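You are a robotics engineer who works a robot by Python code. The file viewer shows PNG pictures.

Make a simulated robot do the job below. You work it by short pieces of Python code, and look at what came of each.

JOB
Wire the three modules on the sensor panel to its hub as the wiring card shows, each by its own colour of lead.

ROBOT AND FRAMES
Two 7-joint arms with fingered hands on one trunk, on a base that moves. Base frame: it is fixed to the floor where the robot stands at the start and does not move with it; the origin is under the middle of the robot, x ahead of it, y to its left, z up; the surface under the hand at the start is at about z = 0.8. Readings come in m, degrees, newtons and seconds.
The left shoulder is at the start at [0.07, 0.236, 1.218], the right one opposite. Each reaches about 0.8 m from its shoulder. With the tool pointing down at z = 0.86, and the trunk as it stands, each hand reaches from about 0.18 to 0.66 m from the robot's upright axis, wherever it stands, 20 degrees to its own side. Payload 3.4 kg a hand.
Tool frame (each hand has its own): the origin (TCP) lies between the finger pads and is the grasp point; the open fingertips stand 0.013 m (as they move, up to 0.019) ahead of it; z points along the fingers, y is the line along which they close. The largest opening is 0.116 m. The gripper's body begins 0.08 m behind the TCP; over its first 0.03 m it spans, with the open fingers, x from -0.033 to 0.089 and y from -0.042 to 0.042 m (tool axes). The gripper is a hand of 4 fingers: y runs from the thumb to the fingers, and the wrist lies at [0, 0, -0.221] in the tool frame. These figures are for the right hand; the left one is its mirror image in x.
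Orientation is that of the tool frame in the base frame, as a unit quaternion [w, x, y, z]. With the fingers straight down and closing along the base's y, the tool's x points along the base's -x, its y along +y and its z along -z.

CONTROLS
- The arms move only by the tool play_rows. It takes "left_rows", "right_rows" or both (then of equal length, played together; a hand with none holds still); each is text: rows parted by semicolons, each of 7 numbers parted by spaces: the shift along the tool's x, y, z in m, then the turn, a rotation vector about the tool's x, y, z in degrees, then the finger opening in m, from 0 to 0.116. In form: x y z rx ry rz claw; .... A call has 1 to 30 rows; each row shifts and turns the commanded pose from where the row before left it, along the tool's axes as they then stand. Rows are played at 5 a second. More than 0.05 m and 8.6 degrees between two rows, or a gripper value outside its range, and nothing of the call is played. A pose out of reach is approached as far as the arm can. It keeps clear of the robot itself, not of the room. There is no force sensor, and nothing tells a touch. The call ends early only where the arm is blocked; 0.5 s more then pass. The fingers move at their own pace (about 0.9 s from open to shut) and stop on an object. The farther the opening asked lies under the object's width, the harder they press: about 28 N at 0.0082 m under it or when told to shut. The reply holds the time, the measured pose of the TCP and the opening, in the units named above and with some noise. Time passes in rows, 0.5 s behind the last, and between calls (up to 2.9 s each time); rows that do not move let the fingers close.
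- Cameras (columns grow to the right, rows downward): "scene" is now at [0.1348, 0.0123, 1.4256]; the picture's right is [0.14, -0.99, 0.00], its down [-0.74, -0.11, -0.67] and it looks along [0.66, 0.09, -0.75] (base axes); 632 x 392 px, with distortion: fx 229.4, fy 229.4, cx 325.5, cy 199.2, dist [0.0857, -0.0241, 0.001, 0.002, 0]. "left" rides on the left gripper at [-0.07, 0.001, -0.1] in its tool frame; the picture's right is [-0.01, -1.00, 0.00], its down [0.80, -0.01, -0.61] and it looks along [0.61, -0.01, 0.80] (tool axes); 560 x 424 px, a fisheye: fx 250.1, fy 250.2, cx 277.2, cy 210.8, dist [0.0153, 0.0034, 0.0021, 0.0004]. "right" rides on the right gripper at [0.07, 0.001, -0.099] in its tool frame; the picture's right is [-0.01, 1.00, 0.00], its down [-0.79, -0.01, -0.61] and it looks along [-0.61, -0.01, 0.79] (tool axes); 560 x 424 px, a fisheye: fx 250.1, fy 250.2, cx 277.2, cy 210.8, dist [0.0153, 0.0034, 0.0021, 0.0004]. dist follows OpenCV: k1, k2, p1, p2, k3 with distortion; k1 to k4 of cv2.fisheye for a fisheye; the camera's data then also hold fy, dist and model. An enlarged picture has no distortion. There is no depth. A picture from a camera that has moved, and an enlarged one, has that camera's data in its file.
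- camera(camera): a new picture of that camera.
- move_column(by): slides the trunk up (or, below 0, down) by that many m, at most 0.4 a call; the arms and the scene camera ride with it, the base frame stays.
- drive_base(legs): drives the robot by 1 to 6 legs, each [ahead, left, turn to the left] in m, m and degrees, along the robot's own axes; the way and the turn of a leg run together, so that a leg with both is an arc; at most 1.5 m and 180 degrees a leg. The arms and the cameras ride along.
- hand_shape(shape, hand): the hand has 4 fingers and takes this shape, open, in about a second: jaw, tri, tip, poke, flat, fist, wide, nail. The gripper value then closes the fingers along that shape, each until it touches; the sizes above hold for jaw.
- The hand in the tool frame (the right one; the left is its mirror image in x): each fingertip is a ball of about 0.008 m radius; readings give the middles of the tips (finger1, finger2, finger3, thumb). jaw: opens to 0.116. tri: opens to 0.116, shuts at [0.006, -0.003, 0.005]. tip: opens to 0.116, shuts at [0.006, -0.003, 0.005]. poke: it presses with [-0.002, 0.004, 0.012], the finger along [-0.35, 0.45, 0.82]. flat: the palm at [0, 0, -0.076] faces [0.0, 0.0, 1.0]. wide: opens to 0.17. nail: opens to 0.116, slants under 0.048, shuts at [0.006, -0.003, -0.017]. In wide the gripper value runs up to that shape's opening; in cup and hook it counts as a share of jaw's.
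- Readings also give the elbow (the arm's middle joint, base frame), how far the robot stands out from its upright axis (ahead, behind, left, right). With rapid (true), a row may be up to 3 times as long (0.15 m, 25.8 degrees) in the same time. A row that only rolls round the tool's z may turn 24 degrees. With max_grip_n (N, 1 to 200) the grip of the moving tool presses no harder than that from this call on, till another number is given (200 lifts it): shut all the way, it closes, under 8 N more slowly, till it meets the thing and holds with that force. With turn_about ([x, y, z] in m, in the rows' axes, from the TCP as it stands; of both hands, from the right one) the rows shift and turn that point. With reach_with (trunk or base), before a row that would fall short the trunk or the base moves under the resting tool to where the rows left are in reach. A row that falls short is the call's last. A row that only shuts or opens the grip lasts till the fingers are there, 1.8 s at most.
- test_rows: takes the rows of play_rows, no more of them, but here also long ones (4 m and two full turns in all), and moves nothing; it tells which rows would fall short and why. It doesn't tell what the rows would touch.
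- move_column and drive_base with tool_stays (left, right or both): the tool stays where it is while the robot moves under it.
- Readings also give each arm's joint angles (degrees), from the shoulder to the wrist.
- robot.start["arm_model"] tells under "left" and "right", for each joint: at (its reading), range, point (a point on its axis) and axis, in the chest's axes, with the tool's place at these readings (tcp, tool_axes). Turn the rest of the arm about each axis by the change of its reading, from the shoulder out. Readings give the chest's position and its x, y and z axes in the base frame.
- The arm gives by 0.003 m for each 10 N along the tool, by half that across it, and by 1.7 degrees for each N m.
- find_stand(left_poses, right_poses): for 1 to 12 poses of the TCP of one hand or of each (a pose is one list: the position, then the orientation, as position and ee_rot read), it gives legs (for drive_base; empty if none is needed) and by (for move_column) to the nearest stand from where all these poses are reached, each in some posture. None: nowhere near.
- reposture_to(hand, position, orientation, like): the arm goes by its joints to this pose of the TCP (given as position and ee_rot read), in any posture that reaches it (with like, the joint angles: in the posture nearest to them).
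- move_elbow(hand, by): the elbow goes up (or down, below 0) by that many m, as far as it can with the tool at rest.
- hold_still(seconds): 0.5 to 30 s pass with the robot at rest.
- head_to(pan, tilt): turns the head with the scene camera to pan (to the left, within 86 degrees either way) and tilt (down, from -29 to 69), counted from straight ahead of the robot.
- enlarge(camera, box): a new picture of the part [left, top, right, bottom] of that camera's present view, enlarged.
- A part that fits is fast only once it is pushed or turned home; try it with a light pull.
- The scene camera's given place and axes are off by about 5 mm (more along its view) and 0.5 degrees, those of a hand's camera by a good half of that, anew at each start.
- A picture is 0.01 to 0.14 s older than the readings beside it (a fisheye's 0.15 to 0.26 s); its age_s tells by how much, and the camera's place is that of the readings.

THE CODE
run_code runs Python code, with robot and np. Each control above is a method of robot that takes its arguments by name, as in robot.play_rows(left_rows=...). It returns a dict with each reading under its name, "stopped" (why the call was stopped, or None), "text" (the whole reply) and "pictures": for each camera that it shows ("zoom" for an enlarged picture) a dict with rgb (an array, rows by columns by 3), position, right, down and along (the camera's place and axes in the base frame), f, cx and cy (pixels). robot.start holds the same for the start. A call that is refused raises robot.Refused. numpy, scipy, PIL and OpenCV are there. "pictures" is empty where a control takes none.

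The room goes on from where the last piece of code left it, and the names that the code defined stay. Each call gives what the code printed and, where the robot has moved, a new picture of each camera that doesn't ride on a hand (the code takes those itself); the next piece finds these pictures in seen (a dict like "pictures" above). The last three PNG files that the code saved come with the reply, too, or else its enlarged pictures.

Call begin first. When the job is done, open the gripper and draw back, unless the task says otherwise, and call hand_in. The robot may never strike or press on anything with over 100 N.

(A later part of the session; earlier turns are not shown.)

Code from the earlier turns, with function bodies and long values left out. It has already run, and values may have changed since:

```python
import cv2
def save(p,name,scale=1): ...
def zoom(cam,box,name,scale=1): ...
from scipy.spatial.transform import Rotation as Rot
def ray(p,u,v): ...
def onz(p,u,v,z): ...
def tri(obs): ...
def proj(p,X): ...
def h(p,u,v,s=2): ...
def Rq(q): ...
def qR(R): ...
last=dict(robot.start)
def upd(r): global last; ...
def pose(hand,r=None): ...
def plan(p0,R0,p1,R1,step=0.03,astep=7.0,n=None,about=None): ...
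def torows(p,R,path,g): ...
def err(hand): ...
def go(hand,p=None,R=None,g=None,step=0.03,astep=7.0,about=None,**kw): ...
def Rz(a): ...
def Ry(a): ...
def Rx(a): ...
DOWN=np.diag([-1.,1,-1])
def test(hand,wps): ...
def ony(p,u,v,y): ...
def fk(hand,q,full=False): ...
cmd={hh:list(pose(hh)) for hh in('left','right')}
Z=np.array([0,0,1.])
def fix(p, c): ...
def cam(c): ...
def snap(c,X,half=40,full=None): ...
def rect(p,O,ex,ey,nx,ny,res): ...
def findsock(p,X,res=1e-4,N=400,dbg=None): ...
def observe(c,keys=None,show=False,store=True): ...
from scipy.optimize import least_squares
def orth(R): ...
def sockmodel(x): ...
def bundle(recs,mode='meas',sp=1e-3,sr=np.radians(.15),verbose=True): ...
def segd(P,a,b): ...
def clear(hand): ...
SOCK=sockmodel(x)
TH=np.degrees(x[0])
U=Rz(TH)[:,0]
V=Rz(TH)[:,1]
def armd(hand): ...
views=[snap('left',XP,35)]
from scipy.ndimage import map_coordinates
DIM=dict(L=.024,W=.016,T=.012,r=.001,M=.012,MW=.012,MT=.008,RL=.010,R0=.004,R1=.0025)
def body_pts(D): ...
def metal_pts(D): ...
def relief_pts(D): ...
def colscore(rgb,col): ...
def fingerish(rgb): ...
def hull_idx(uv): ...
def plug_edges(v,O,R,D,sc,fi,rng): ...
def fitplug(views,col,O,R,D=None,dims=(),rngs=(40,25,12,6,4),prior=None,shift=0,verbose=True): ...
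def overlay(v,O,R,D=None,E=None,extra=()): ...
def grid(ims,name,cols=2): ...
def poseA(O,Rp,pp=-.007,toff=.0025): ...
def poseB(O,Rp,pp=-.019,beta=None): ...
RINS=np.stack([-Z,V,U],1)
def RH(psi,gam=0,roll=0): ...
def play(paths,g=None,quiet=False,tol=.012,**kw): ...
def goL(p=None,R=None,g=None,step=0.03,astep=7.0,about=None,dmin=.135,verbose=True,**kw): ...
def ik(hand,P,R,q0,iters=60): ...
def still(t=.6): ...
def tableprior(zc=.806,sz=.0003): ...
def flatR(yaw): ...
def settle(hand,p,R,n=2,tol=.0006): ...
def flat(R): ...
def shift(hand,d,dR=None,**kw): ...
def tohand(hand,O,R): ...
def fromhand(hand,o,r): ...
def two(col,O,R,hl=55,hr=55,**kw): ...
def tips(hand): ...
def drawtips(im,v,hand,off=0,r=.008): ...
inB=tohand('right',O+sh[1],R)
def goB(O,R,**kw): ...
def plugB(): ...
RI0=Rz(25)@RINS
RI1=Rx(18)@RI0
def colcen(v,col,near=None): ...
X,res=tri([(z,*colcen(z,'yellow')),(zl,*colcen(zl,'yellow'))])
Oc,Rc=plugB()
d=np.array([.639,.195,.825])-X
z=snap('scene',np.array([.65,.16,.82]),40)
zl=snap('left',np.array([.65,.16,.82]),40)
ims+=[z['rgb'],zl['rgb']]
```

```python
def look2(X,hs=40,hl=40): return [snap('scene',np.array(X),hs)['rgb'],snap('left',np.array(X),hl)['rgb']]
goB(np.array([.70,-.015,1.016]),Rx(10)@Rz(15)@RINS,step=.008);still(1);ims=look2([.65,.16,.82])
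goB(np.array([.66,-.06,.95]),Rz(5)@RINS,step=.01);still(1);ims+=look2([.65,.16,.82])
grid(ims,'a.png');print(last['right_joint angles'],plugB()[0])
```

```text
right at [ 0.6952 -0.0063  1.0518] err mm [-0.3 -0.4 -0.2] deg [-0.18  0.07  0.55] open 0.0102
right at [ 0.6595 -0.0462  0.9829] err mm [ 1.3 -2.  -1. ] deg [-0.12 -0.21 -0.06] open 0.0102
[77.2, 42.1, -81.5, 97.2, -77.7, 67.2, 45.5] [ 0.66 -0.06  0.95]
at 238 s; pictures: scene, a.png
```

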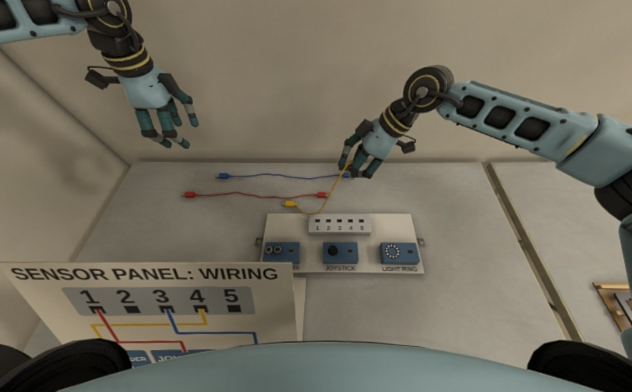

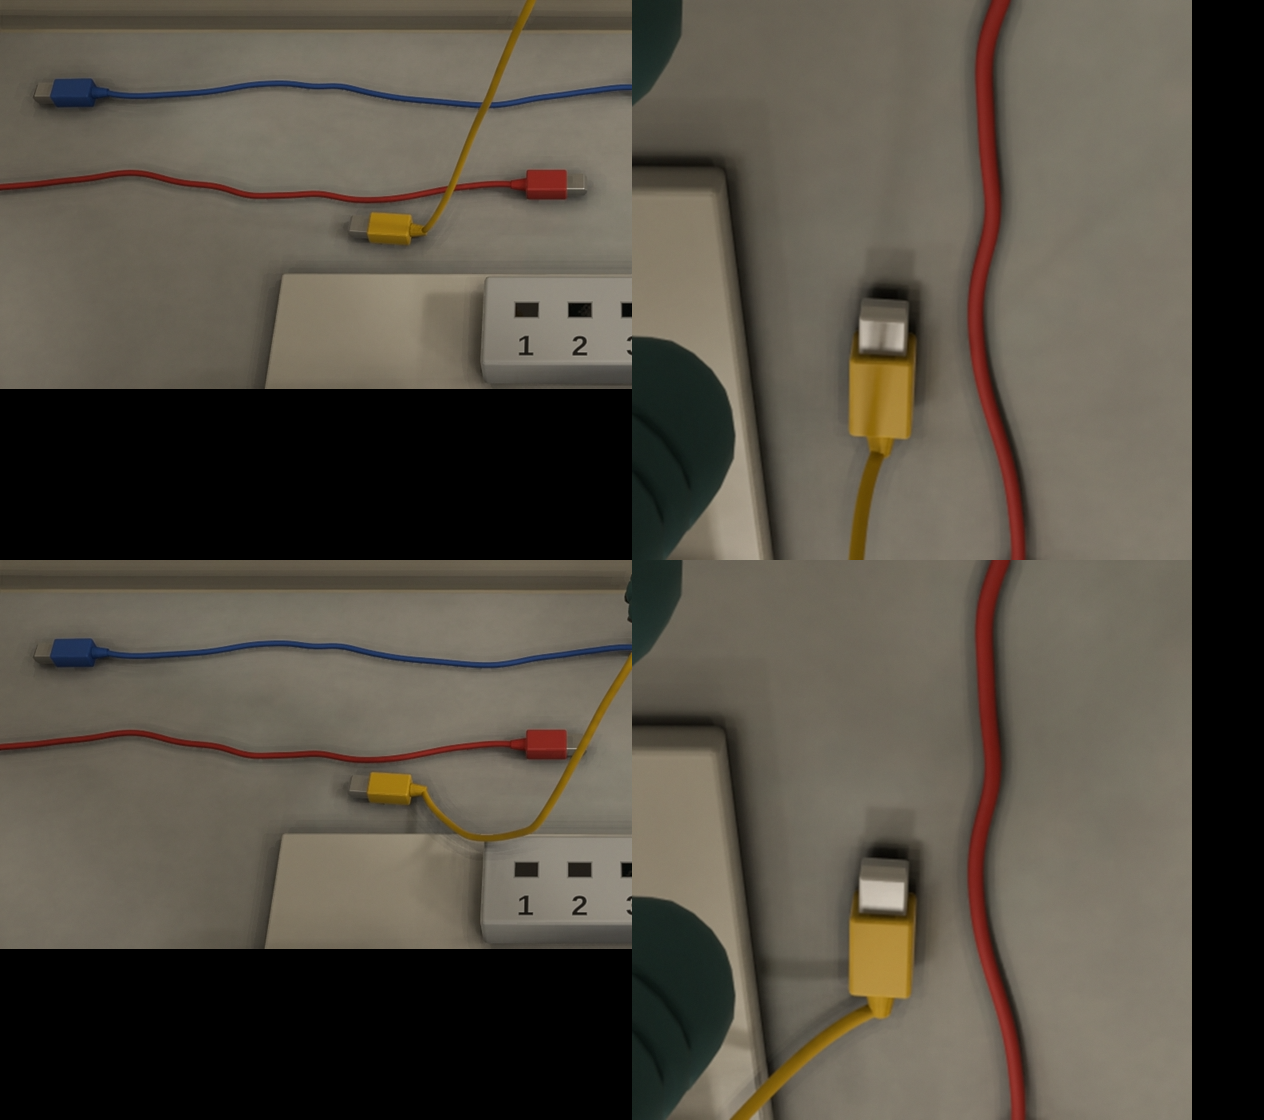

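```python
def observer(S,az=50,el=28,dist=.26,tilt=30):
    d=Rz(az)@U;C=S+dist*(np.cos(np.radians(el))*d+np.sin(np.radians(el))*Z)
    R=Rz(TH+az)@DOWN@Ry(tilt);return C-R@[-.07,0,-.1],R
def metal_hull_pts(D): return metal_pts(D)
def plug_edges(v,O,R,D,sc,fi,rng):
    parts=[body_pts(D),relief_pts(D),metal_pts(D)];uvs=[proj(v,O+P@R.T) for P in parts];hs=[hull_idx(u) for u in uvs]
    polys=[u[i].astype(np.float32) for u,i in zip(uvs,hs)];out=[];H,W=sc.shape
    front=(v['position']-O)@R[:,0]>0
    if 'lab' not in v: v['lab']=cv2.GaussianBlur(v['rgb'].astype(np.float32),(0,0),.8)
    F=v['lab'];ts=np.arange(-rng-5,rng+5.01,.5)
    def inside(j,q): return cv2.pointPolygonTest(polys[j],(float(q[0]),float(q[1])),True)
    for k in(0,1,2):
        uv=uvs[k];idx=hs[k];c=uv.mean(0)
        for a,b in zip(idx,np.roll(idx,-1)):
            e=uv[b]-uv[a];l=np.linalg.norm(e)
            if l<8: continue
            n=np.array([e[1],-e[0]])/l
            if n@(uv[a]-c)<0:n=-n
            for s in (np.arange(int(l/5))+.5)/int(l/5):
                q=uv[a]+s*e;Q=q+ts[:,None]*n
                if Q.min()<1 or Q[:,0].max()>W-2 or Q[:,1].max()>H-2: continue
                sg=1;metal=False
                if k==0 and (inside(1,q)>-3 or (front and inside(2,q)>-3)): continue
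                if k==1 and inside(0,q)>-3: continue
                if k==2:
                    ib=inside(0,q)
                    if ib>5 and front: sg=-1
                    elif ib<-4 and rng<=6 and not D.get('nometal'): metal=True
                    else: continue
                pc=np.stack([map_coordinates(F[...,j],[Q[:,1],Q[:,0]],order=1) for j in range(3)],1);gm=np.linalg.norm(np.gradient(pc,axis=0),axis=1)
                if metal:
                    m=abs(ts)<=4;i=np.argmax(gm*m)
                    if gm[i]<2 or abs(ts[i])>3.6 or fi[int(q[1]-3*n[1]),int(q[0]-3*n[0])]: continue
                else:
                    pr=map_coordinates(sc,[Q[:,1],Q[:,0]],order=1)
                    if sg<0: pr=1-pr
                    cr_=[i for i in range(10,len(ts)-11) if pr[i]>=.5>pr[i+1] and pr[i-8]>.5 and pr[i+9]<.4]
                    if not cr_: continue
                    i=min(cr_,key=lambda i:abs(ts[i]));i=i-4+np.argmax(gm[i-4:i+5])
                w=gm[i-2:i+3]-gm[i-2:i+3].min()+1e-6;t=(w*ts[i-2:i+3]).sum()/w.sum();qq=q+t*n
                if not metal and any(fi[int(np.clip(round((qq+m*n*sg)[1]),0,H-1)),int(np.clip(round((qq+m*n*sg)[0]),0,W-1))] for m in(3,4.5)): continue
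                out.append((k,a,b,s,qq,n))
    return out
def fitplug(views,col,O,R,D=None,dims=(),rngs=(30,15,8,5,4),prior=None,shift=0,verbose=True):
    D=dict(D or DIM);scs=[colscore(v['rgb'],col) for v in views];fis=[fingerish(v['rgb']) for v in views];sh=np.zeros((len(views),3))
    for rng in rngs:
        Es=[plug_edges(v,O+sh[i],R,D,sc,fi,rng) for i,(v,sc,fi) in enumerate(zip(views,scs,fis))]
        nd=len(dims);ne=sum(map(len,Es));fs=max(.8,rng/6)
        def un(x):
            D2=dict(D)
            for j,k in enumerate(dims):D2[k]=D[k]+x[6+j]*1e-3
            return O+x[:3]*1e-3,R@Rot.from_rotvec(np.radians(x[3:6])).as_matrix(),D2,(sh+x[6+nd:].reshape(-1,3)*1e-3 if shift else sh)
        def f(x):
            O2,R2,D2,s2=un(x);parts=[body_pts(D2),relief_pts(D2),metal_pts(D2)];res=[np.zeros(0)]
            for i,(v,E) in enumerate(zip(views,Es)):
                if not E: continue
                uvs=[proj(v,O2+s2[i]+P@R2.T) for P in parts]
                e=np.array([(uvs[k][a]*(1-s)+uvs[k][b]*s-q)@n for k,a,b,s,q,n in E]);wt=np.array([.6 if t[0] else 1 for t in E])
                res.append(wt*np.sign(e)*fs*np.sqrt(np.log1p((e/fs)**2)))
            res.append(x[:6+nd]*.05)
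            if shift: res.append((s2/shift).ravel())
            if prior is not None: res.append(prior(O2,R2))
            return np.concatenate(res)
        s=least_squares(f,np.zeros(6+nd+(3*len(views) if shift else 0)),max_nfev=25)
        O,R,D,sh=un(s.x)
    if verbose: print('fit: edges',[len(E) for E in Es],'res med %.2f, 90%% %.2f px'%tuple(np.percentile(abs(s.fun[:max(ne,1)]),[50,90])),('shift '+str((sh*1000).round(1).tolist())) if shift else '')
    return O,R,D,sh,Es
S4=SOCK['4']
goB(S4+[0,0,.045],RINS,step=.012)
goB(S4+[0,0,.022],RINS,step=.008)
po,Ro=observer(S4)
goL(po+[0,.03,.06],Ro,g=.116,dmin=.15);goL(po,Ro,dmin=.15);still(1)
save(cam('left'),'b.png',2);save(cam('right'),'c.png',2)
O,R=fromhand('right',*inB)
O,R,sh,vs,ims,D=two('yellow',O,R,hl=35,hr=60);grid(ims,'a.png');print(O,R)
```

```text
right at [ 0.5969 -0.0559  0.9232] err mm [ 4.8 -2.2  1.6] deg [-0.   -0.16  0.38] open 0.0102
right at [ 0.594  -0.0558  0.8993] err mm [ 1.9 -2.1  0.7] deg [0.06 0.13 0.29] open 0.0102
left at [0.6553 0.0629 0.9723] err mm [-1.4  2.3 -0.9] deg [0.03 0.02 0.1 ] open 0.1157
  min card dist 0.167 [95.8, 25.6, -109.9, 72.6, -48.5, 74.6, -3.5]
left at [0.6545 0.033  0.9129] err mm [-2.2  2.4 -0.3] deg [-0.03  0.02  0.38] open 0.1157
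  min card dist 0.150 [91.2, 18.9, -114.5, 67.7, -46.9, 67.7, -5.7]
fit: edges [116, 85] res med 0.51, 90% 1.16 px shift [[0.2, 0.9, -0.3], [-0.2, -0.9, 0.3]]
[ 0.5976 -0.068   0.8651] [[ 0.0233 -0.1779  0.9838]
 [-0.0488  0.9827  0.1789]
 [-0.9985 -0.0522  0.0142]]
at 247 s; pictures: scene, b.png, c.png, a.png
```

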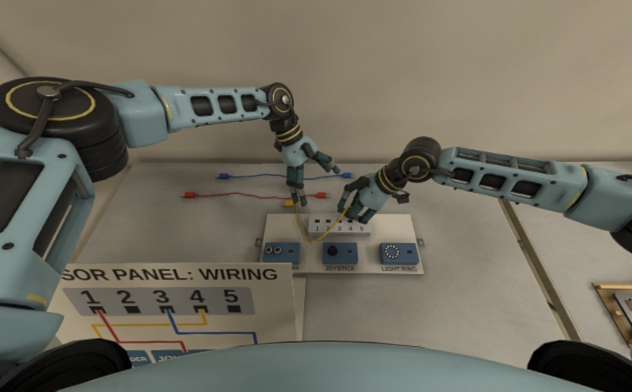

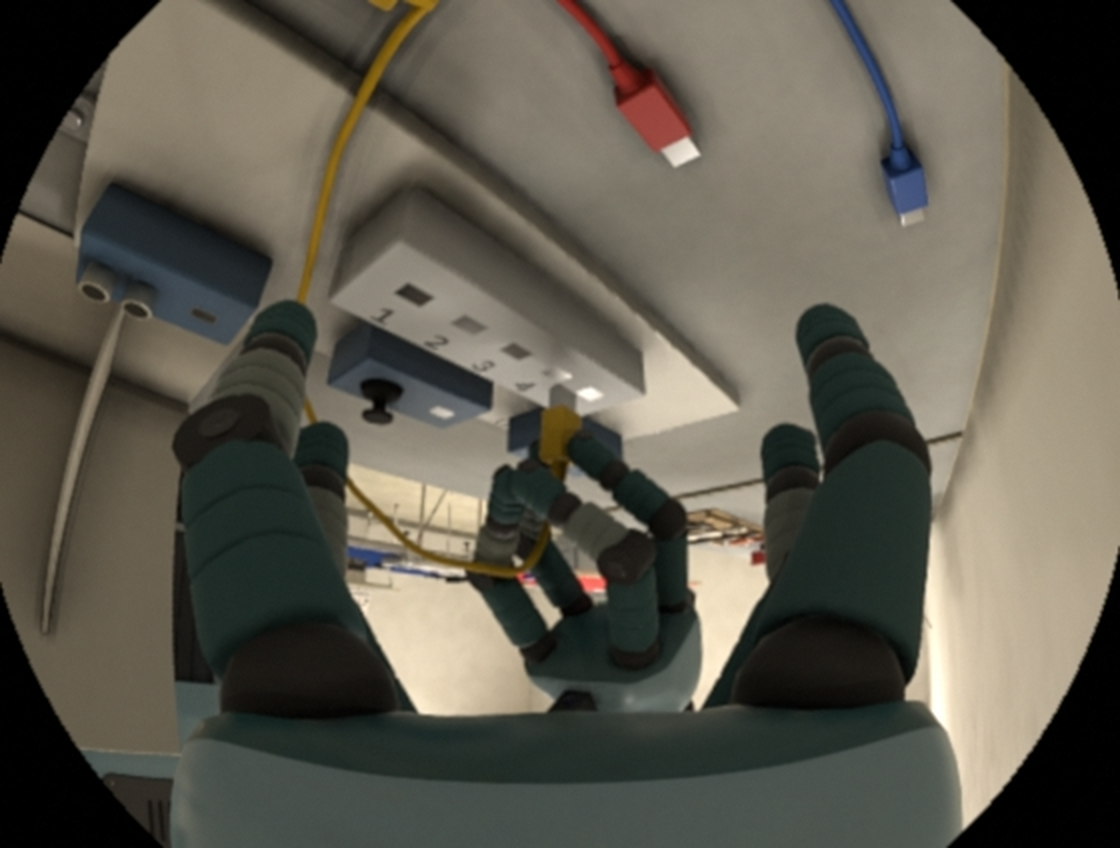

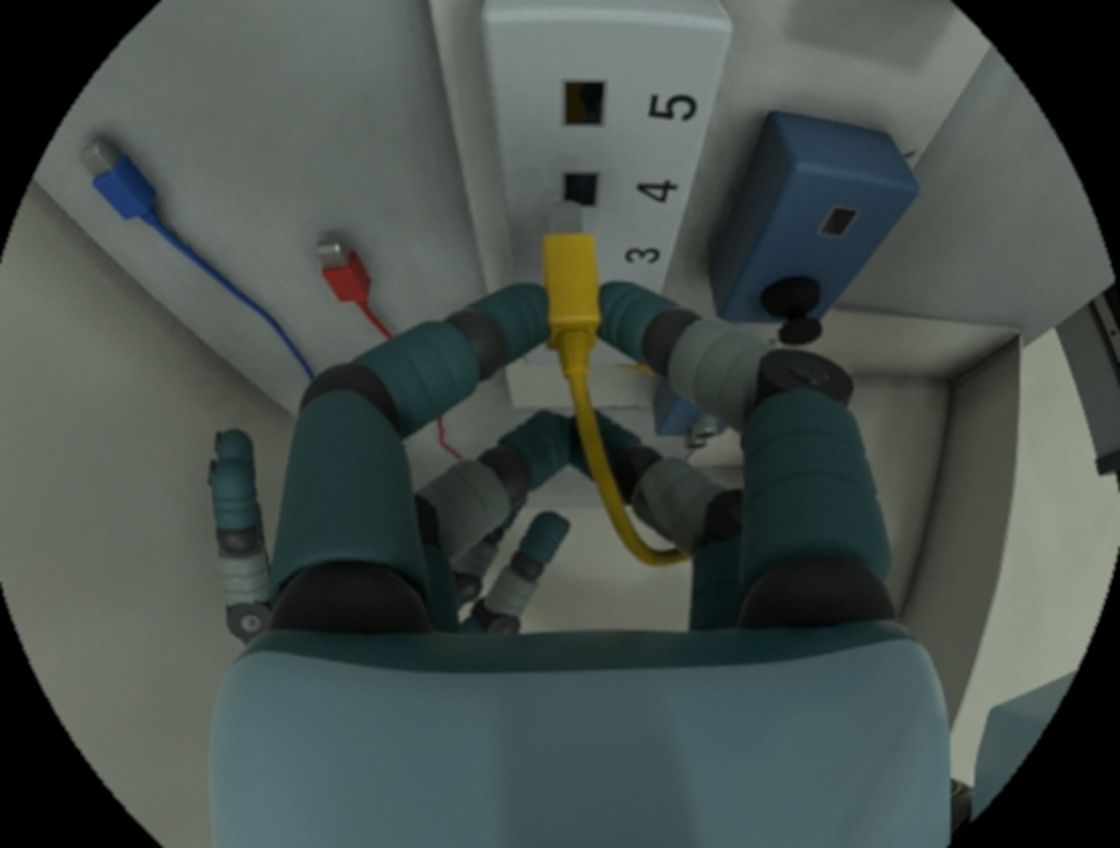

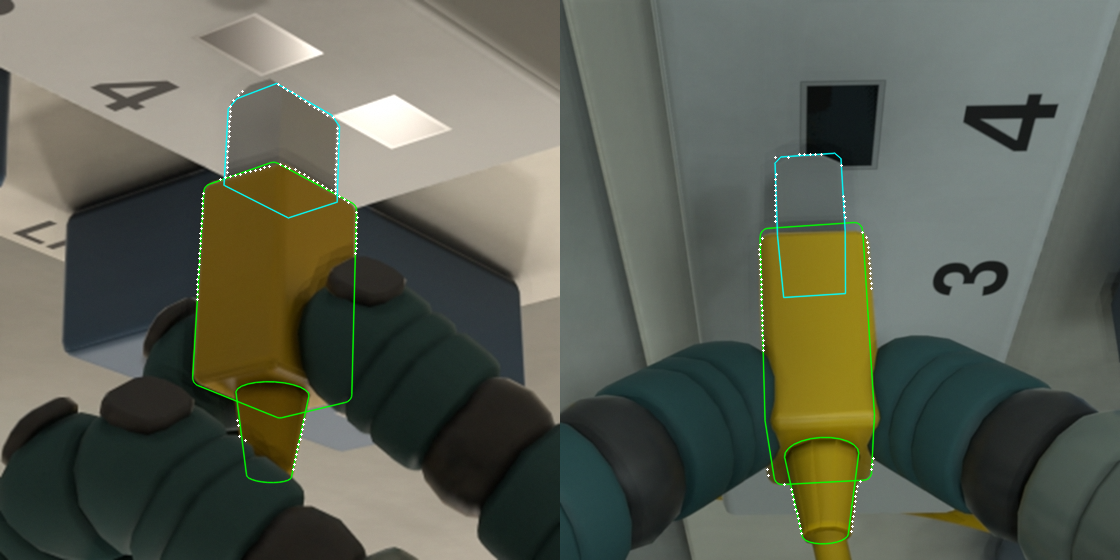

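```python
DIM.update(CH=.0007,CL=.0015)
def metal_pts(D):
    return np.array([[a,j*(D['MW']/2-c),k*(D['MT']/2-c)] for a,c in((0,0),(D['M']-D['CL'],0),(D['M'],D['CH'])) for j in(-1,1) for k in(-1,1)])
O1,R1,D1,sh1,Es1=fitplug(vs,'yellow',O,R,shift=.003,rngs=(30,20,15,10,8,6,5,4),dims=('L','T','RL','R0','R1','M','MW','MT'))
print({k:round(v*1000,2) for k,v in D1.items()},O1,R1)
ims=[cv2.resize(overlay(v,O1+sh1[i],R1,D1,Es1[i]),None,fx=1,fy=1) for i,v in enumerate(vs)]
O2,R2,D2,sh2,Es2=fitplug(views[:3],'red',np.array([.6904,.0111,.8058]),Rz(-85),shift=.003,rngs=(40,30,20,15,10,8,6,5,4),dims=('L','T','RL','R0','R1','M','MW','MT'))
print({k:round(v*1000,2) for k,v in D2.items()},O2,R2)
ims+=[overlay(v,O2+sh2[i],R2,D2,Es2[i]) for i,v in enumerate(views[:3])]
grid(ims,'a.png',3)
```

```text
fit: edges [111, 111] res med 0.16, 90% 0.42 px shift [[-0.3, -0.8, -0.7], [0.3, 0.8, 0.7]]
{'L': np.float64(25.56), 'W': 16.0, 'T': np.float64(12.76), 'r': 1.0, 'M': np.float64(11.84), 'MW': np.float64(11.62), 'MT': np.float64(8.14), 'RL': np.float64(15.52), 'R0': np.float64(4.57), 'R1': np.float64(1.86), 'CH': 0.7, 'CL': 1.5} [ 0.597  -0.0683  0.8645] [[ 0.0323 -0.1111  0.9933]
 [-0.0373  0.993   0.1123]
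 [-0.9988 -0.0407  0.028 ]]
fit: edges [90, 125, 123] res med 0.19, 90% 0.58 px shift [[4.0, 3.4, 0.3], [0.4, -1.4, 0.6], [-4.3, -2.0, -0.9]]
{'L': np.float64(26.77), 'W': 16.0, 'T': np.float64(12.93), 'r': 1.0, 'M': np.float64(11.62), 'MW': np.float64(8.51), 'MT': np.float64(6.94), 'RL': np.float64(0.52), 'R0': np.float64(4.45), 'R1': np.float64(4.67), 'CH': 0.7, 'CL': 1.5} [0.6919 0.0102 0.799 ] [[ 0.0875  0.996   0.0152]
 [-0.9951  0.0867  0.048 ]
 [ 0.0465 -0.0193  0.9987]]
at 247 s; pictures: a.png
```

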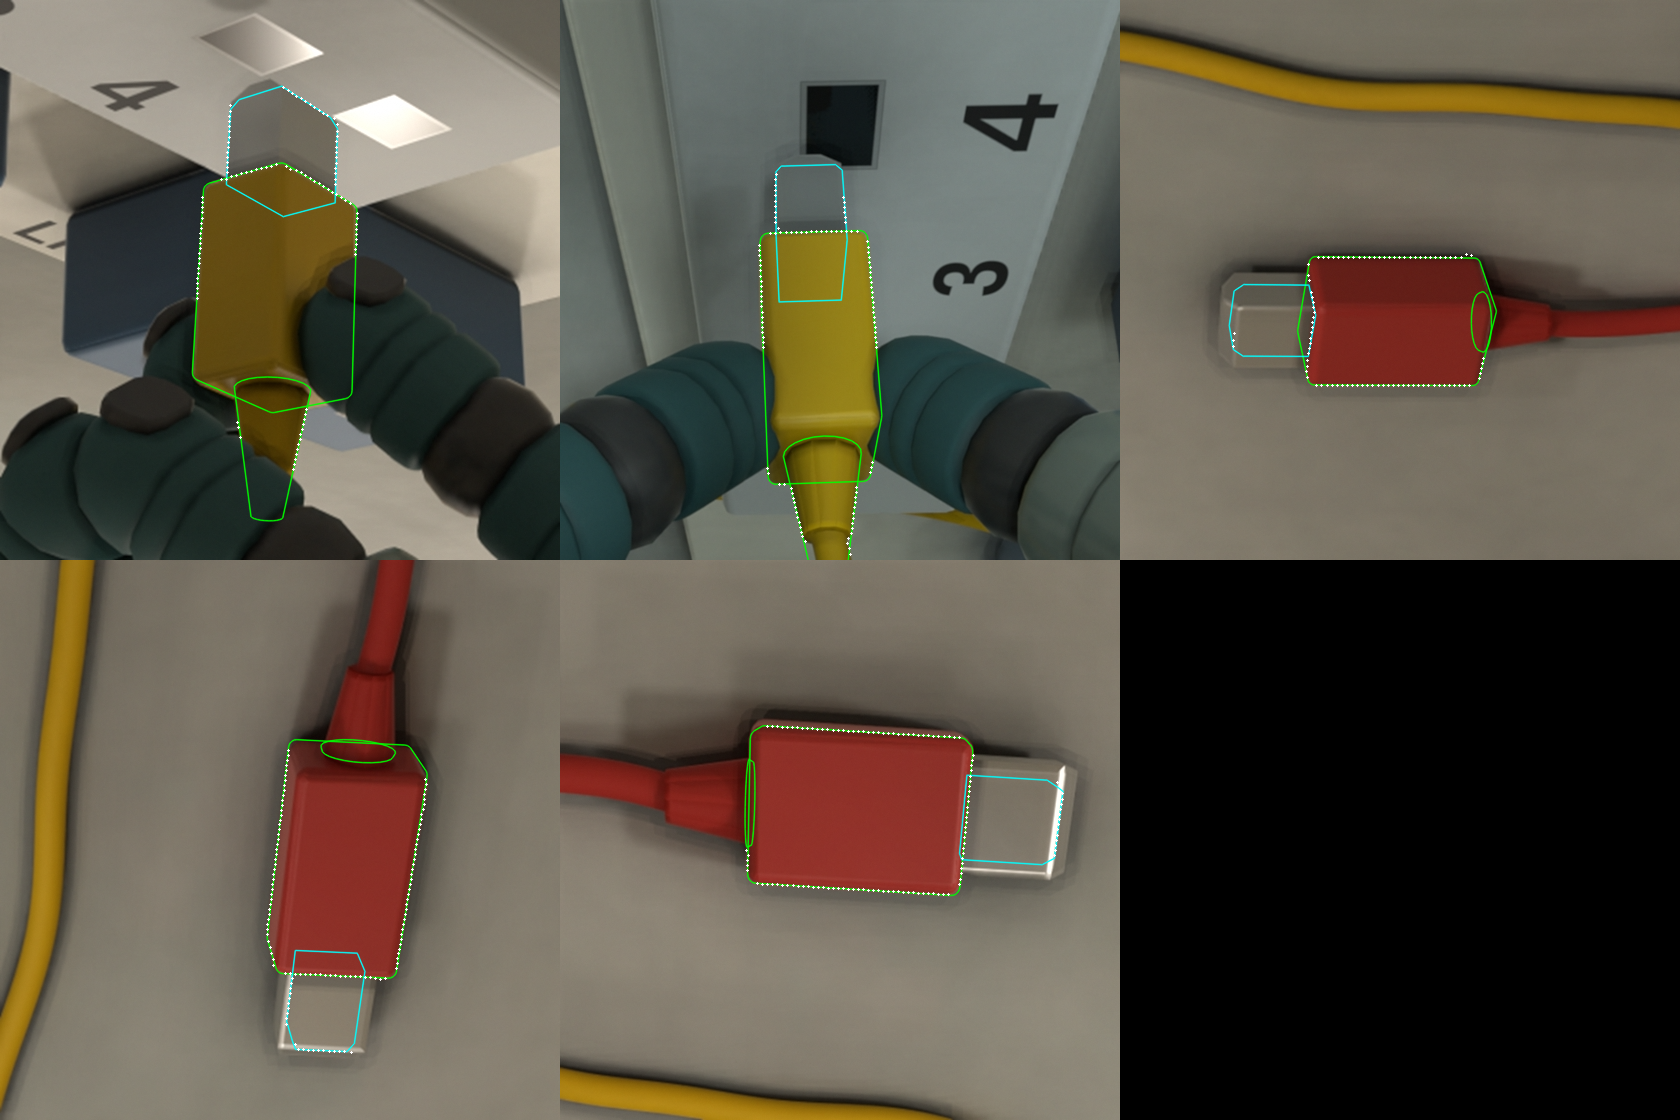

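```python
D0=dict(DIM);D0.update(L=.026,W=.0157,T=.0125,M=.0138,MW=.0116,MT=.0082,CH=.0012,CL=.002,RL=.0098)
O1,R1,D1,sh1,Es1=fitplug(vs,'yellow',O1,R1,D=D0,shift=.001,rngs=(8,6,5,4,4),dims=('L','W','T','R0','R1','M','MW','MT','CH','CL'))
print({k:round(float(v*1000),2) for k,v in D1.items()},O1,R1)
O2,R2,D2,sh2,Es2=fitplug(views[:3],'red',np.array([.6904,.0111,.8058]),Rz(-85),D=D0,shift=.001,rngs=(30,20,10),verbose=False)
O2,R2,D2,sh2,Es2=fitplug(views[:3],'red',O2,R2,D=D0,shift=.001,rngs=(15,8,6,5,4),dims=('L','W','T','R0','R1','M','MW','MT','CH','CL'))
print({k:round(float(v*1000),2) for k,v in D2.items()},O2,R2)
def crop(v,im,X,r=100,s=2.7):
    u,w=proj(v,X)[0];M=np.array([[s,0,r*s-u*s],[0,s,r*s-w*s]]);return cv2.warpAffine(im,M,(int(2*r*s),)*2,flags=cv2.INTER_CUBIC)
ims=[crop(v,overlay(v,O1+sh1[i],R1,D1),O1+R1[:,0]*.006) for i,v in enumerate(vs)]+[crop(v,overlay(v,O2+sh2[i],R2,D2),O2+sh2[i]+R2[:,0]*.006) for i,v in enumerate(views[:3])]+[crop(vs[1],vs[1]['rgb'],O1+R1[:,0]*.006)]
grid(ims,'a.png',3)
```

```text
fit: edges [113, 114] res med 0.17, 90% 0.45 px shift [[0.0, 0.0, -0.5], [-0.0, -0.0, 0.5]]
{'L': 25.54, 'W': 15.83, 'T': 12.72, 'r': 1.0, 'M': 13.93, 'MW': 11.56, 'MT': 8.06, 'RL': 9.8, 'R0': 4.51, 'R1': 2.85, 'CH': 1.58, 'CL': 2.64} [ 0.5974 -0.0678  0.8649] [[ 0.0324 -0.1109  0.9933]
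 [-0.0385  0.993   0.1121]
 [-0.9987 -0.0419  0.0279]]
fit: edges [99, 117, 132] res med 0.20, 90% 0.60 px shift [[-0.3, 0.6, 0.1], [1.3, 1.1, 0.1], [-1.0, -1.6, -0.2]]
{'L': 25.63, 'W': 15.38, 'T': 12.54, 'r': 1.0, 'M': 14.22, 'MW': 7.22, 'MT': 4.61, 'RL': 9.8, 'R0': 4.25, 'R1': 2.58, 'CH': 2.05, 'CL': 3.25} [0.6894 0.0108 0.8074] [[ 0.0868  0.996   0.0222]
 [-0.9953  0.0857  0.0453]
 [ 0.0432 -0.0261  0.9987]]
at 247 s; pictures: a.png
```

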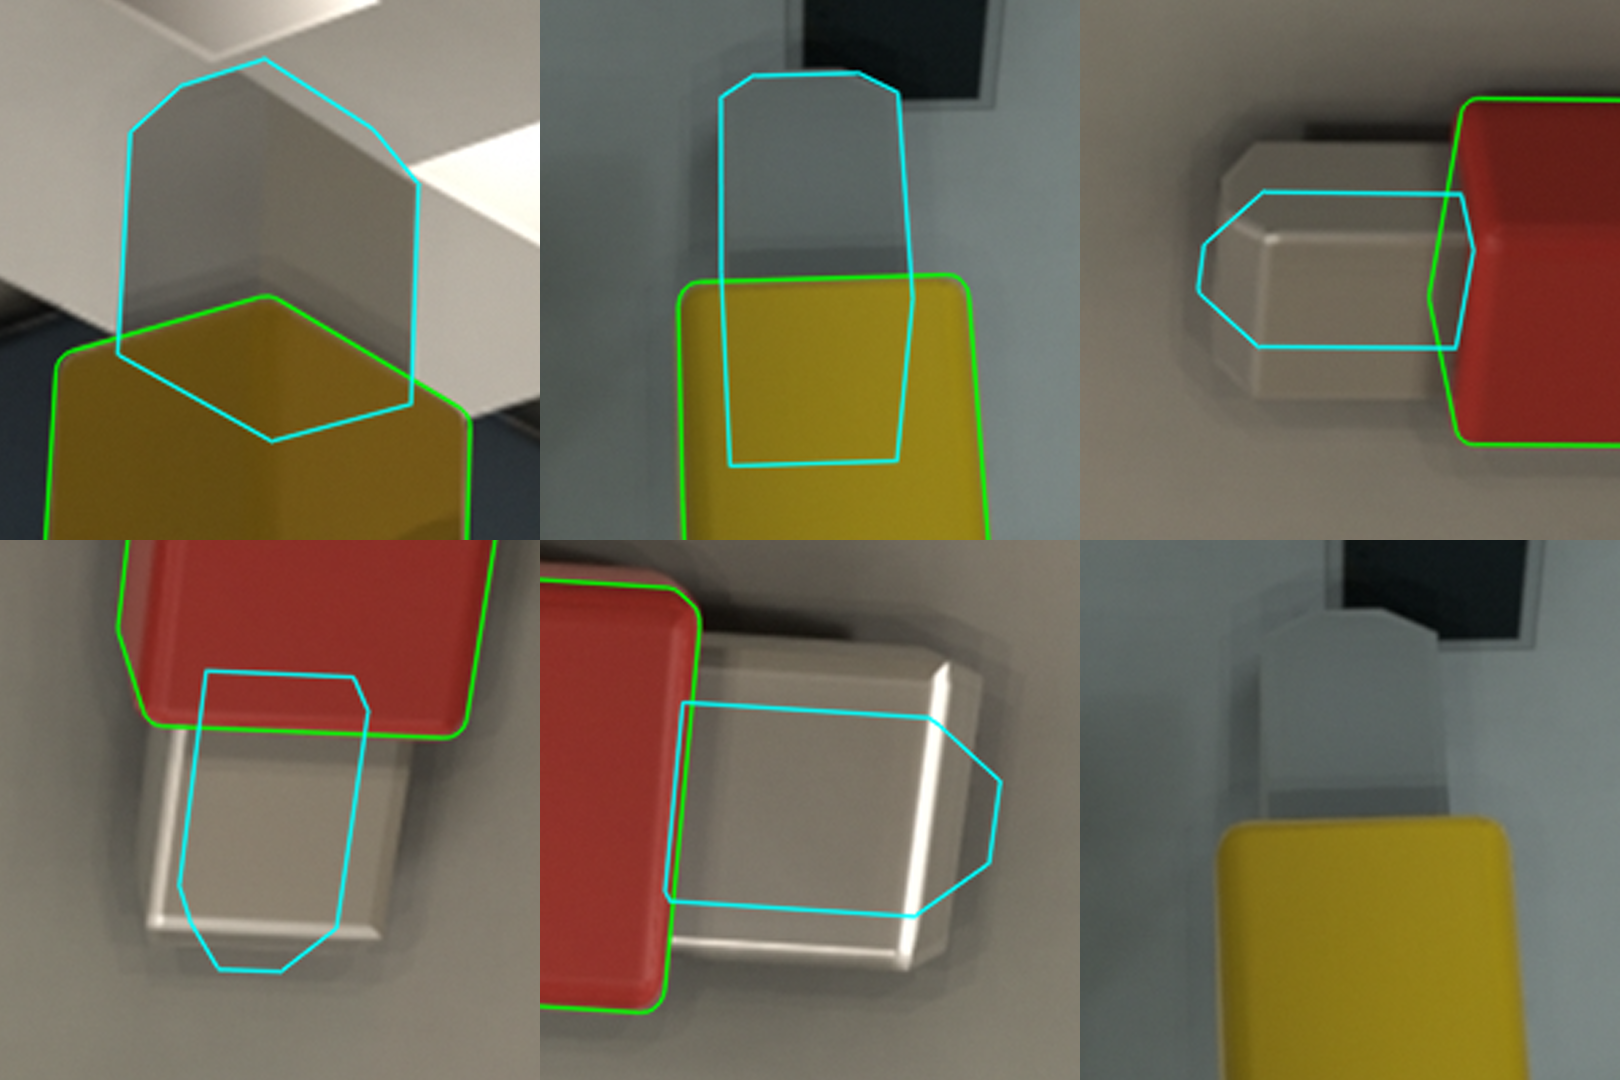

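```python
def metal_pts(D):
    return np.array([[a,j*(D['MW']/2-cw),k*(D['MT']/2-c)] for a,c,cw in((0,0,0),(D['M']-D['CL'],0,0),(D['M'],D['CH'],D['CW'])) for j in(-1,1) for k in(-1,1)])
D0=dict(DIM);D0.update(L=.0256,W=.0157,T=.0126,M=.0122,MW=.0116,MT=.0082,CH=.0022,CL=.0018,CW=0.0,RL=.0098,R0=.0044,R1=.0028)
O1,R1,D1,sh1,Es1=fitplug(vs,'yellow',O1,R1,D=D0,shift=.001,rngs=(6,5,4,4),dims=('L','W','T','R0','R1','M','MW','MT','CH','CL'))
print({k:round(float(v*1000),2) for k,v in D1.items()},O1,R1)
D0n=dict(D1);D0n['nometal']=1
O2,R2,D2,sh2,Es2=fitplug(views[:3],'red',O2,R2,D=D0n,shift=.001,rngs=(15,8,6,5,4))
ims=[crop(v,overlay(v,O1+sh1[i],R1,D1),O1+R1[:,0]*.006) for i,v in enumerate(vs)]+[crop(v,overlay(v,O2+sh2[i],R2,D2),O2+sh2[i]+R2[:,0]*.006) for i,v in enumerate(views[:3])]
grid(ims,'a.png',3)
ims=[rect(v,S4,-V,-U,500,300,5e-5)[0] for v in vs]
for im in ims: cv2.rectangle(im,(250-128,150-89),(250+128,150+89),(255,0,255),1)
grid(ims,'b.png')
```

```text
fit: edges [124, 114] res med 0.15, 90% 0.37 px shift [[0.0, 0.0, -0.5], [-0.0, -0.0, 0.5]]
{'L': 25.54, 'W': 15.84, 'T': 12.72, 'r': 1.0, 'M': 12.82, 'MW': 11.53, 'MT': 8.07, 'RL': 9.8, 'R0': 4.5, 'R1': 2.85, 'CH': 2.43, 'CL': 1.64, 'CW': 0.0} [ 0.5974 -0.0678  0.8649] [[ 0.0324 -0.1106  0.9933]
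 [-0.0378  0.993   0.1118]
 [-0.9988 -0.0411  0.028 ]]
fit: edges [89, 108, 114] res med 0.21, 90% 0.51 px shift [[2.1, 2.2, 1.0], [1.0, -0.6, -0.3], [-3.1, -1.6, -0.7]]
at 247 s; pictures: a.png, b.png
```

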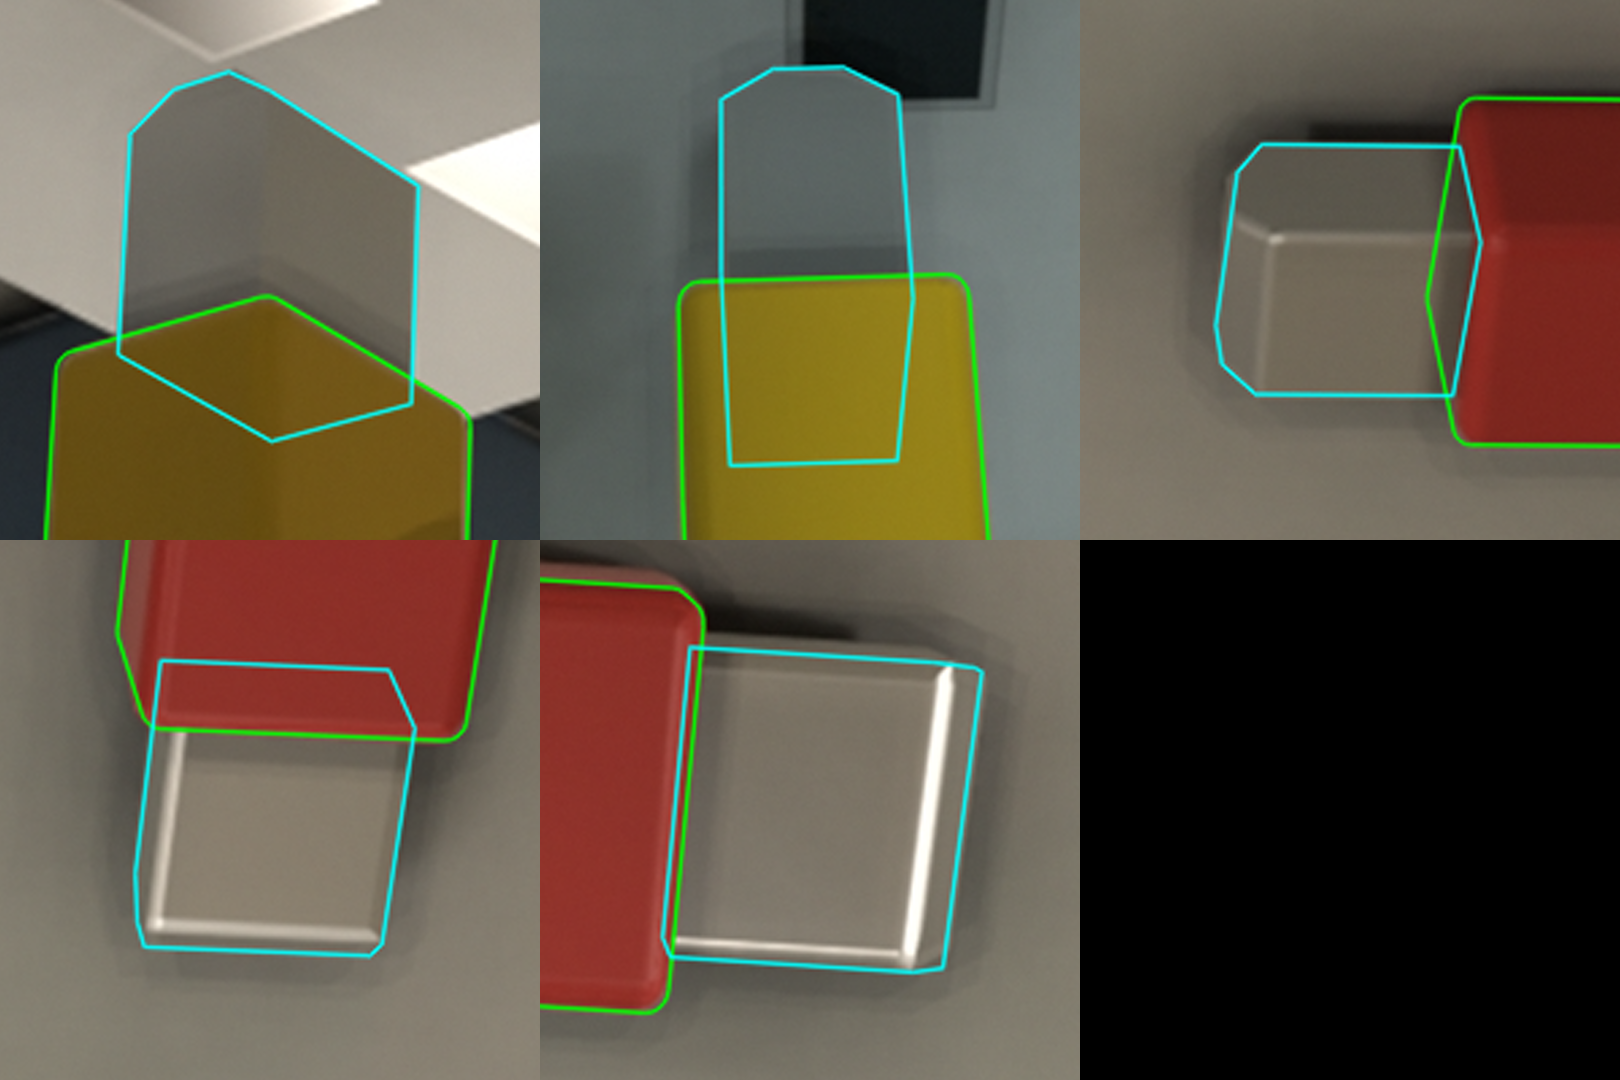

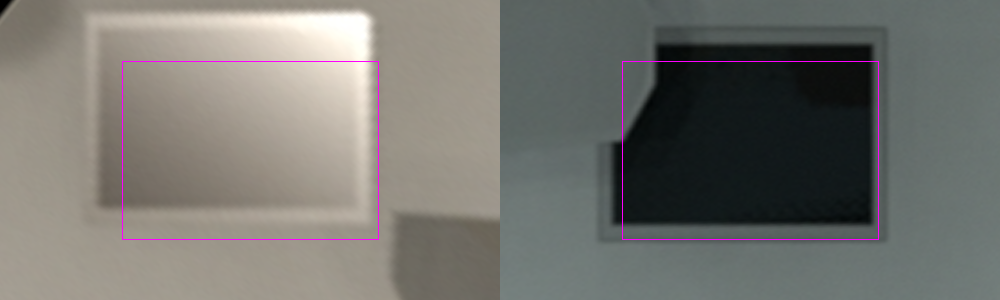

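```python
DIM.update(L=.0256,W=.0157,T=.0126,M=.0127,MW=.0115,MT=.0081,CH=.0024,CL=.0017,CW=0.0,RL=.0098,R0=.0045,R1=.0028)
def regsock(v,S,O=None,R=None,rng=.004,res=5e-5,offs=(0,)):
    n=int(rng/res);nx,ny=2*(150+n)+1,2*(112+n)+1;tot=0;ims=[]
    for k in offs:
        im,xs,ys=rect(v,S+V*.02995*k,-V,-U,nx,ny,res);ims.append(im)
        g=cv2.GaussianBlur(np.sqrt(im.astype(np.float32).mean(2)),(0,0),1.5)
        m=np.ones(v['rgb'].shape[:2],np.uint8);m[:3]=0;m[-3:]=0;m[:,:3]=0;m[:,-3:]=0
        if O is not None:
            for P in(body_pts(DIM),metal_pts(DIM),relief_pts(DIM)):
                uv=proj(v,O+P@R.T);cv2.fillConvexPoly(m,uv[hull_idx(uv)].astype(np.int32),0)
            m=cv2.erode(m,np.ones((9,9),np.uint8))
        mm=rect(dict(v,rgb=m*255),S+V*.02995*k,-V,-U,nx,ny,res)[0]>250
        gx=cv2.Sobel(g,cv2.CV_32F,1,0)*mm;gy=cv2.Sobel(g,cv2.CV_32F,0,1)*mm
        gx=np.sqrt(abs(cv2.blur(gx,(1,21))));gy=np.sqrt(abs(cv2.blur(gy,(21,1))))
        Tx=np.zeros((225,301),np.float32);Ty=Tx.copy()
        for a,b,w in((129,89,1),(144,105,.7)):
            Tx[112-b+8:112+b-8,[150-a,150+a]]=w;Ty[[112-b,112+b],150-a+8:150+a-8]=w
        tot=tot+cv2.matchTemplate(gx,Tx,cv2.TM_CCORR)+cv2.matchTemplate(gy,Ty,cv2.TM_CCORR)
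    j,i=np.unravel_index(tot.argmax(),tot.shape)
    off=-V*(i-n)*res-U*(j-n)*res
    im=ims[0].copy();c=(150+i,112+j);cv2.rectangle(im,(c[0]-129,c[1]-89),(c[0]+129,c[1]+89),(255,0,255),1)
    return off,im
def sockrect(S,w=.0129,t=.00895): return np.array([S+V*a*w/2+U*b*t/2 for a,b in((1,1),(1,-1),(-1,-1),(-1,1))])
PF=np.stack([U,V,Z],1)
def measure(key,col,offs=(0,),hl=30,hr=60,name='a.png',keep=None):
    global inB,MV
    S=SOCK[key];O,R=fromhand('right',*inB);X=O-R[:,0]*.004
    vs=[snap('left',X,hl),snap('right',X,hr)];rims=[];of=[]
    O,R,D,sh,Es=fitplug(vs,col,O,R,shift=.002,rngs=(25,12,8,5),verbose=False)
    for i,v in enumerate(vs):
        if keep is not None and keep[i] is not None: off=keep[i];im=np.zeros((10,10,3),np.uint8)
        else: off,im=regsock(v,S,O+sh[i],R,offs=offs)
        rims.append(im);of.append(off);v['position']=v['position']-off
    O=O+np.mean([sh[i]-of[i] for i in(0,1)],0)
    O,R,D,sh,Es=fitplug(vs,col,O,R,shift=.00015,rngs=(15,10,6,4,4))
    inB=tohand('right',O+sh[1]+of[1],R)
    tip=O+R[:,0]*DIM['M'];e=PF.T@(tip-S);ang=np.degrees(PF.T@Rot.from_matrix(R@RINS.T).as_rotvec())
    print('cam offs',(np.array(of)@PF*1000).round(2)[:,:2].tolist(),'TIP uvz mm',(e*1000).round(2),'ang uvz',ang.round(2))
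    ims=[overlay(v,O+sh[i],R,D,Es[i],[sockrect(S)]) for i,v in enumerate(vs)]
    grid(ims+rims,name);MV=dict(O=O,R=R,tip=tip,of=of,vs=vs,e=e,ang=ang)
    return MV
def servo(key,h,m=None,rot=True,dv=0,du=0,step=.004,**kw):
    m=m or MV;S=SOCK[key];dR=RINS@m['R'].T if rot else np.eye(3)
    tl=inB[0]+inB[1][:,0]*DIM['M'];p,Rr=cmd['right'];tipc=p+Rr@tl
    Rn=dR@Rr;tn=tipc+(S+Z*h+V*dv+U*du-m['tip'])
    return go('right',tn-Rn@tl,Rn,about=tl,step=step,astep=2,**kw)
inB=tohand('right',O1+sh1[1],R1)
m=measure('4','yellow',offs=(0,-1),name='a.png')
servo('4',.005);still(1)
m=measure('4','yellow',offs=(0,-1),name='b.png')
```

```text
fit: edges [135, 113] res med 0.19, 90% 0.55 px shift [[-0.0, 0.1, -0.1], [0.0, -0.1, 0.1]]
cam offs [[1.6, 1.2], [0.65, 0.35]] TIP uvz mm [4.79 0.49 9.7 ] ang uvz [-2.38 -1.7  -1.42]
right at [ 0.592  -0.0586  0.8937] err mm [ 3.3 -2.  -0.7] deg [ 0.15 -0.11 -0.  ] open 0.0102
fit: edges [128, 122] res med 0.21, 90% 0.58 px shift [[0.0, -0.1, 0.1], [-0.0, 0.1, -0.1]]
cam offs [[1.6, 1.15], [1.6, -0.7]] TIP uvz mm [-0.2  -0.89  5.09] ang uvz [-0.14  0.04  0.19]
at 249 s; pictures: scene, a.png, b.png
```

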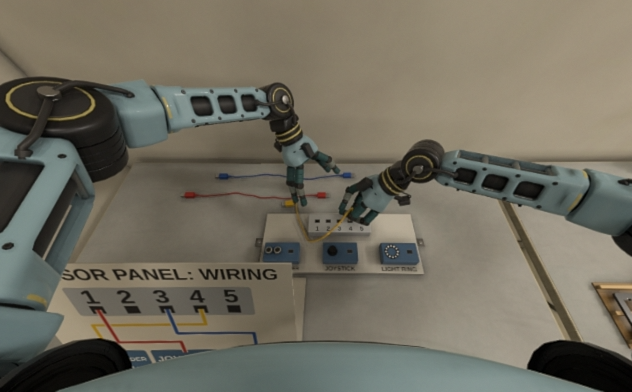

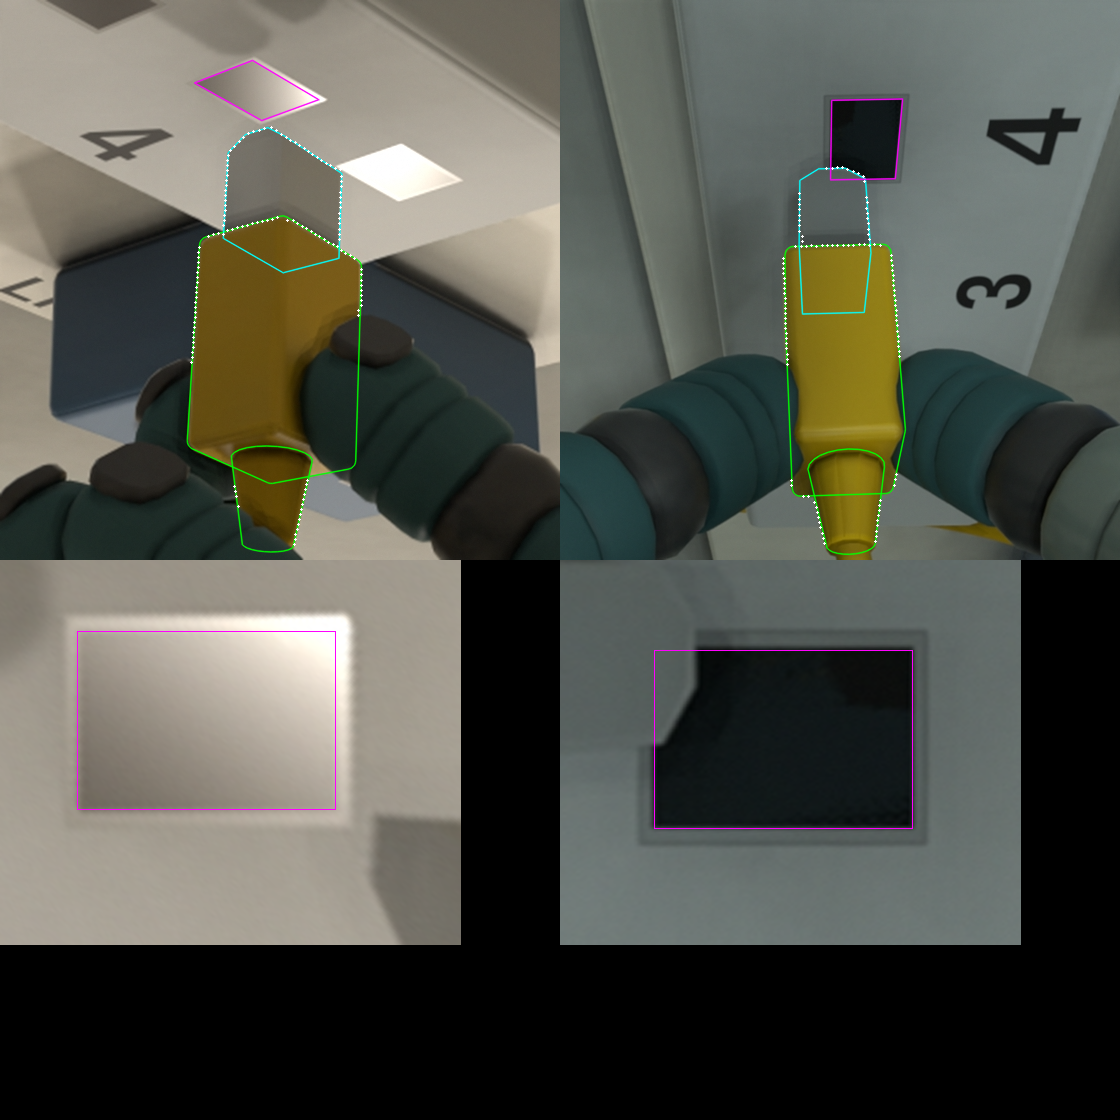

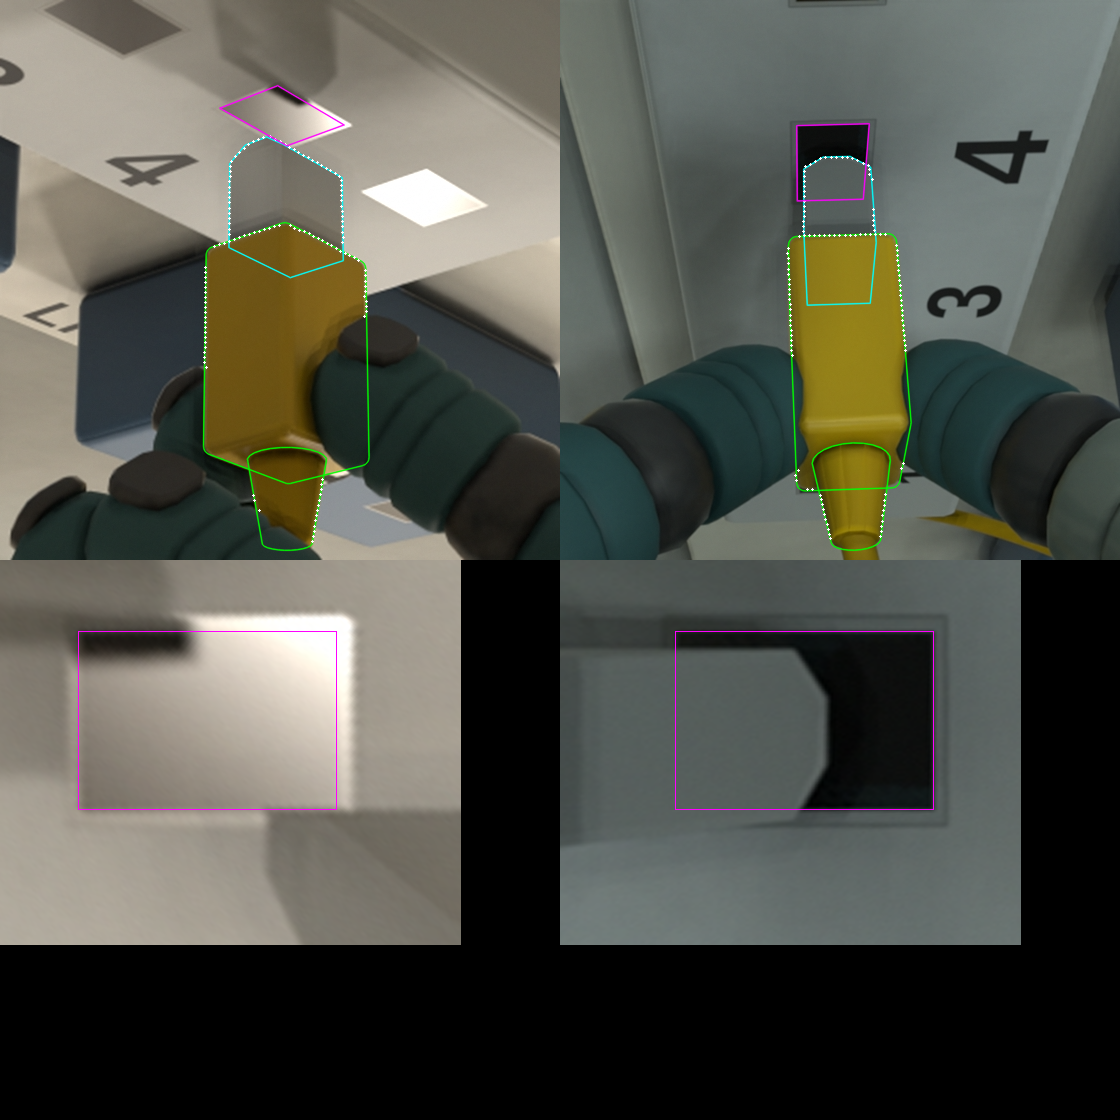

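```python
for h_ in(.002,.0012,.0008):
    servo('4',h_,rot=False);still(.8)
    m=measure('4','yellow',offs=(0,-1),name='a.png')
    if h_<.0015 and abs(m['e'][0])<.0003 and abs(m['e'][1])<.0002: break
```

```text
right at [ 0.5924 -0.0581  0.8909] err mm [ 3.6 -2.4 -0.4] deg [ 0.15 -0.11 -0.  ] open 0.0102
fit: edges [123, 121] res med 0.19, 90% 0.61 px shift [[0.0, -0.0, -0.1], [-0.0, 0.0, 0.1]]
cam offs [[1.6, 1.25], [1.05, 0.95]] TIP uvz mm [-0.11  0.37  1.65] ang uvz [-0.15 -0.01 -0.34]
right at [ 0.5924 -0.058   0.8907] err mm [ 3.5 -2.  -0.2] deg [ 0.15 -0.11 -0.  ] open 0.0102
fit: edges [119, 116] res med 0.20, 90% 0.61 px shift [[0.0, -0.0, -0.1], [-0.0, 0.0, 0.1]]
cam offs [[1.6, 1.1], [0.95, 1.0]] TIP uvz mm [-0.07  0.41  1.64] ang uvz [-0.11 -0.03 -0.36]
right at [ 0.5923 -0.0606  0.8904] err mm [ 3.2 -4.2  0.4] deg [ 0.15 -0.11 -0.  ] open 0.0102
fit: edges [114, 118] res med 0.25, 90% 0.62 px shift [[-0.0, 0.0, -0.1], [0.0, -0.0, 0.1]]
cam offs [[1.6, 1.15], [0.25, 1.25]] TIP uvz mm [-0.92 -0.04  1.1 ] ang uvz [-0.06 -0.06 -0.49]
at 254 s; pictures: scene, a.png
```

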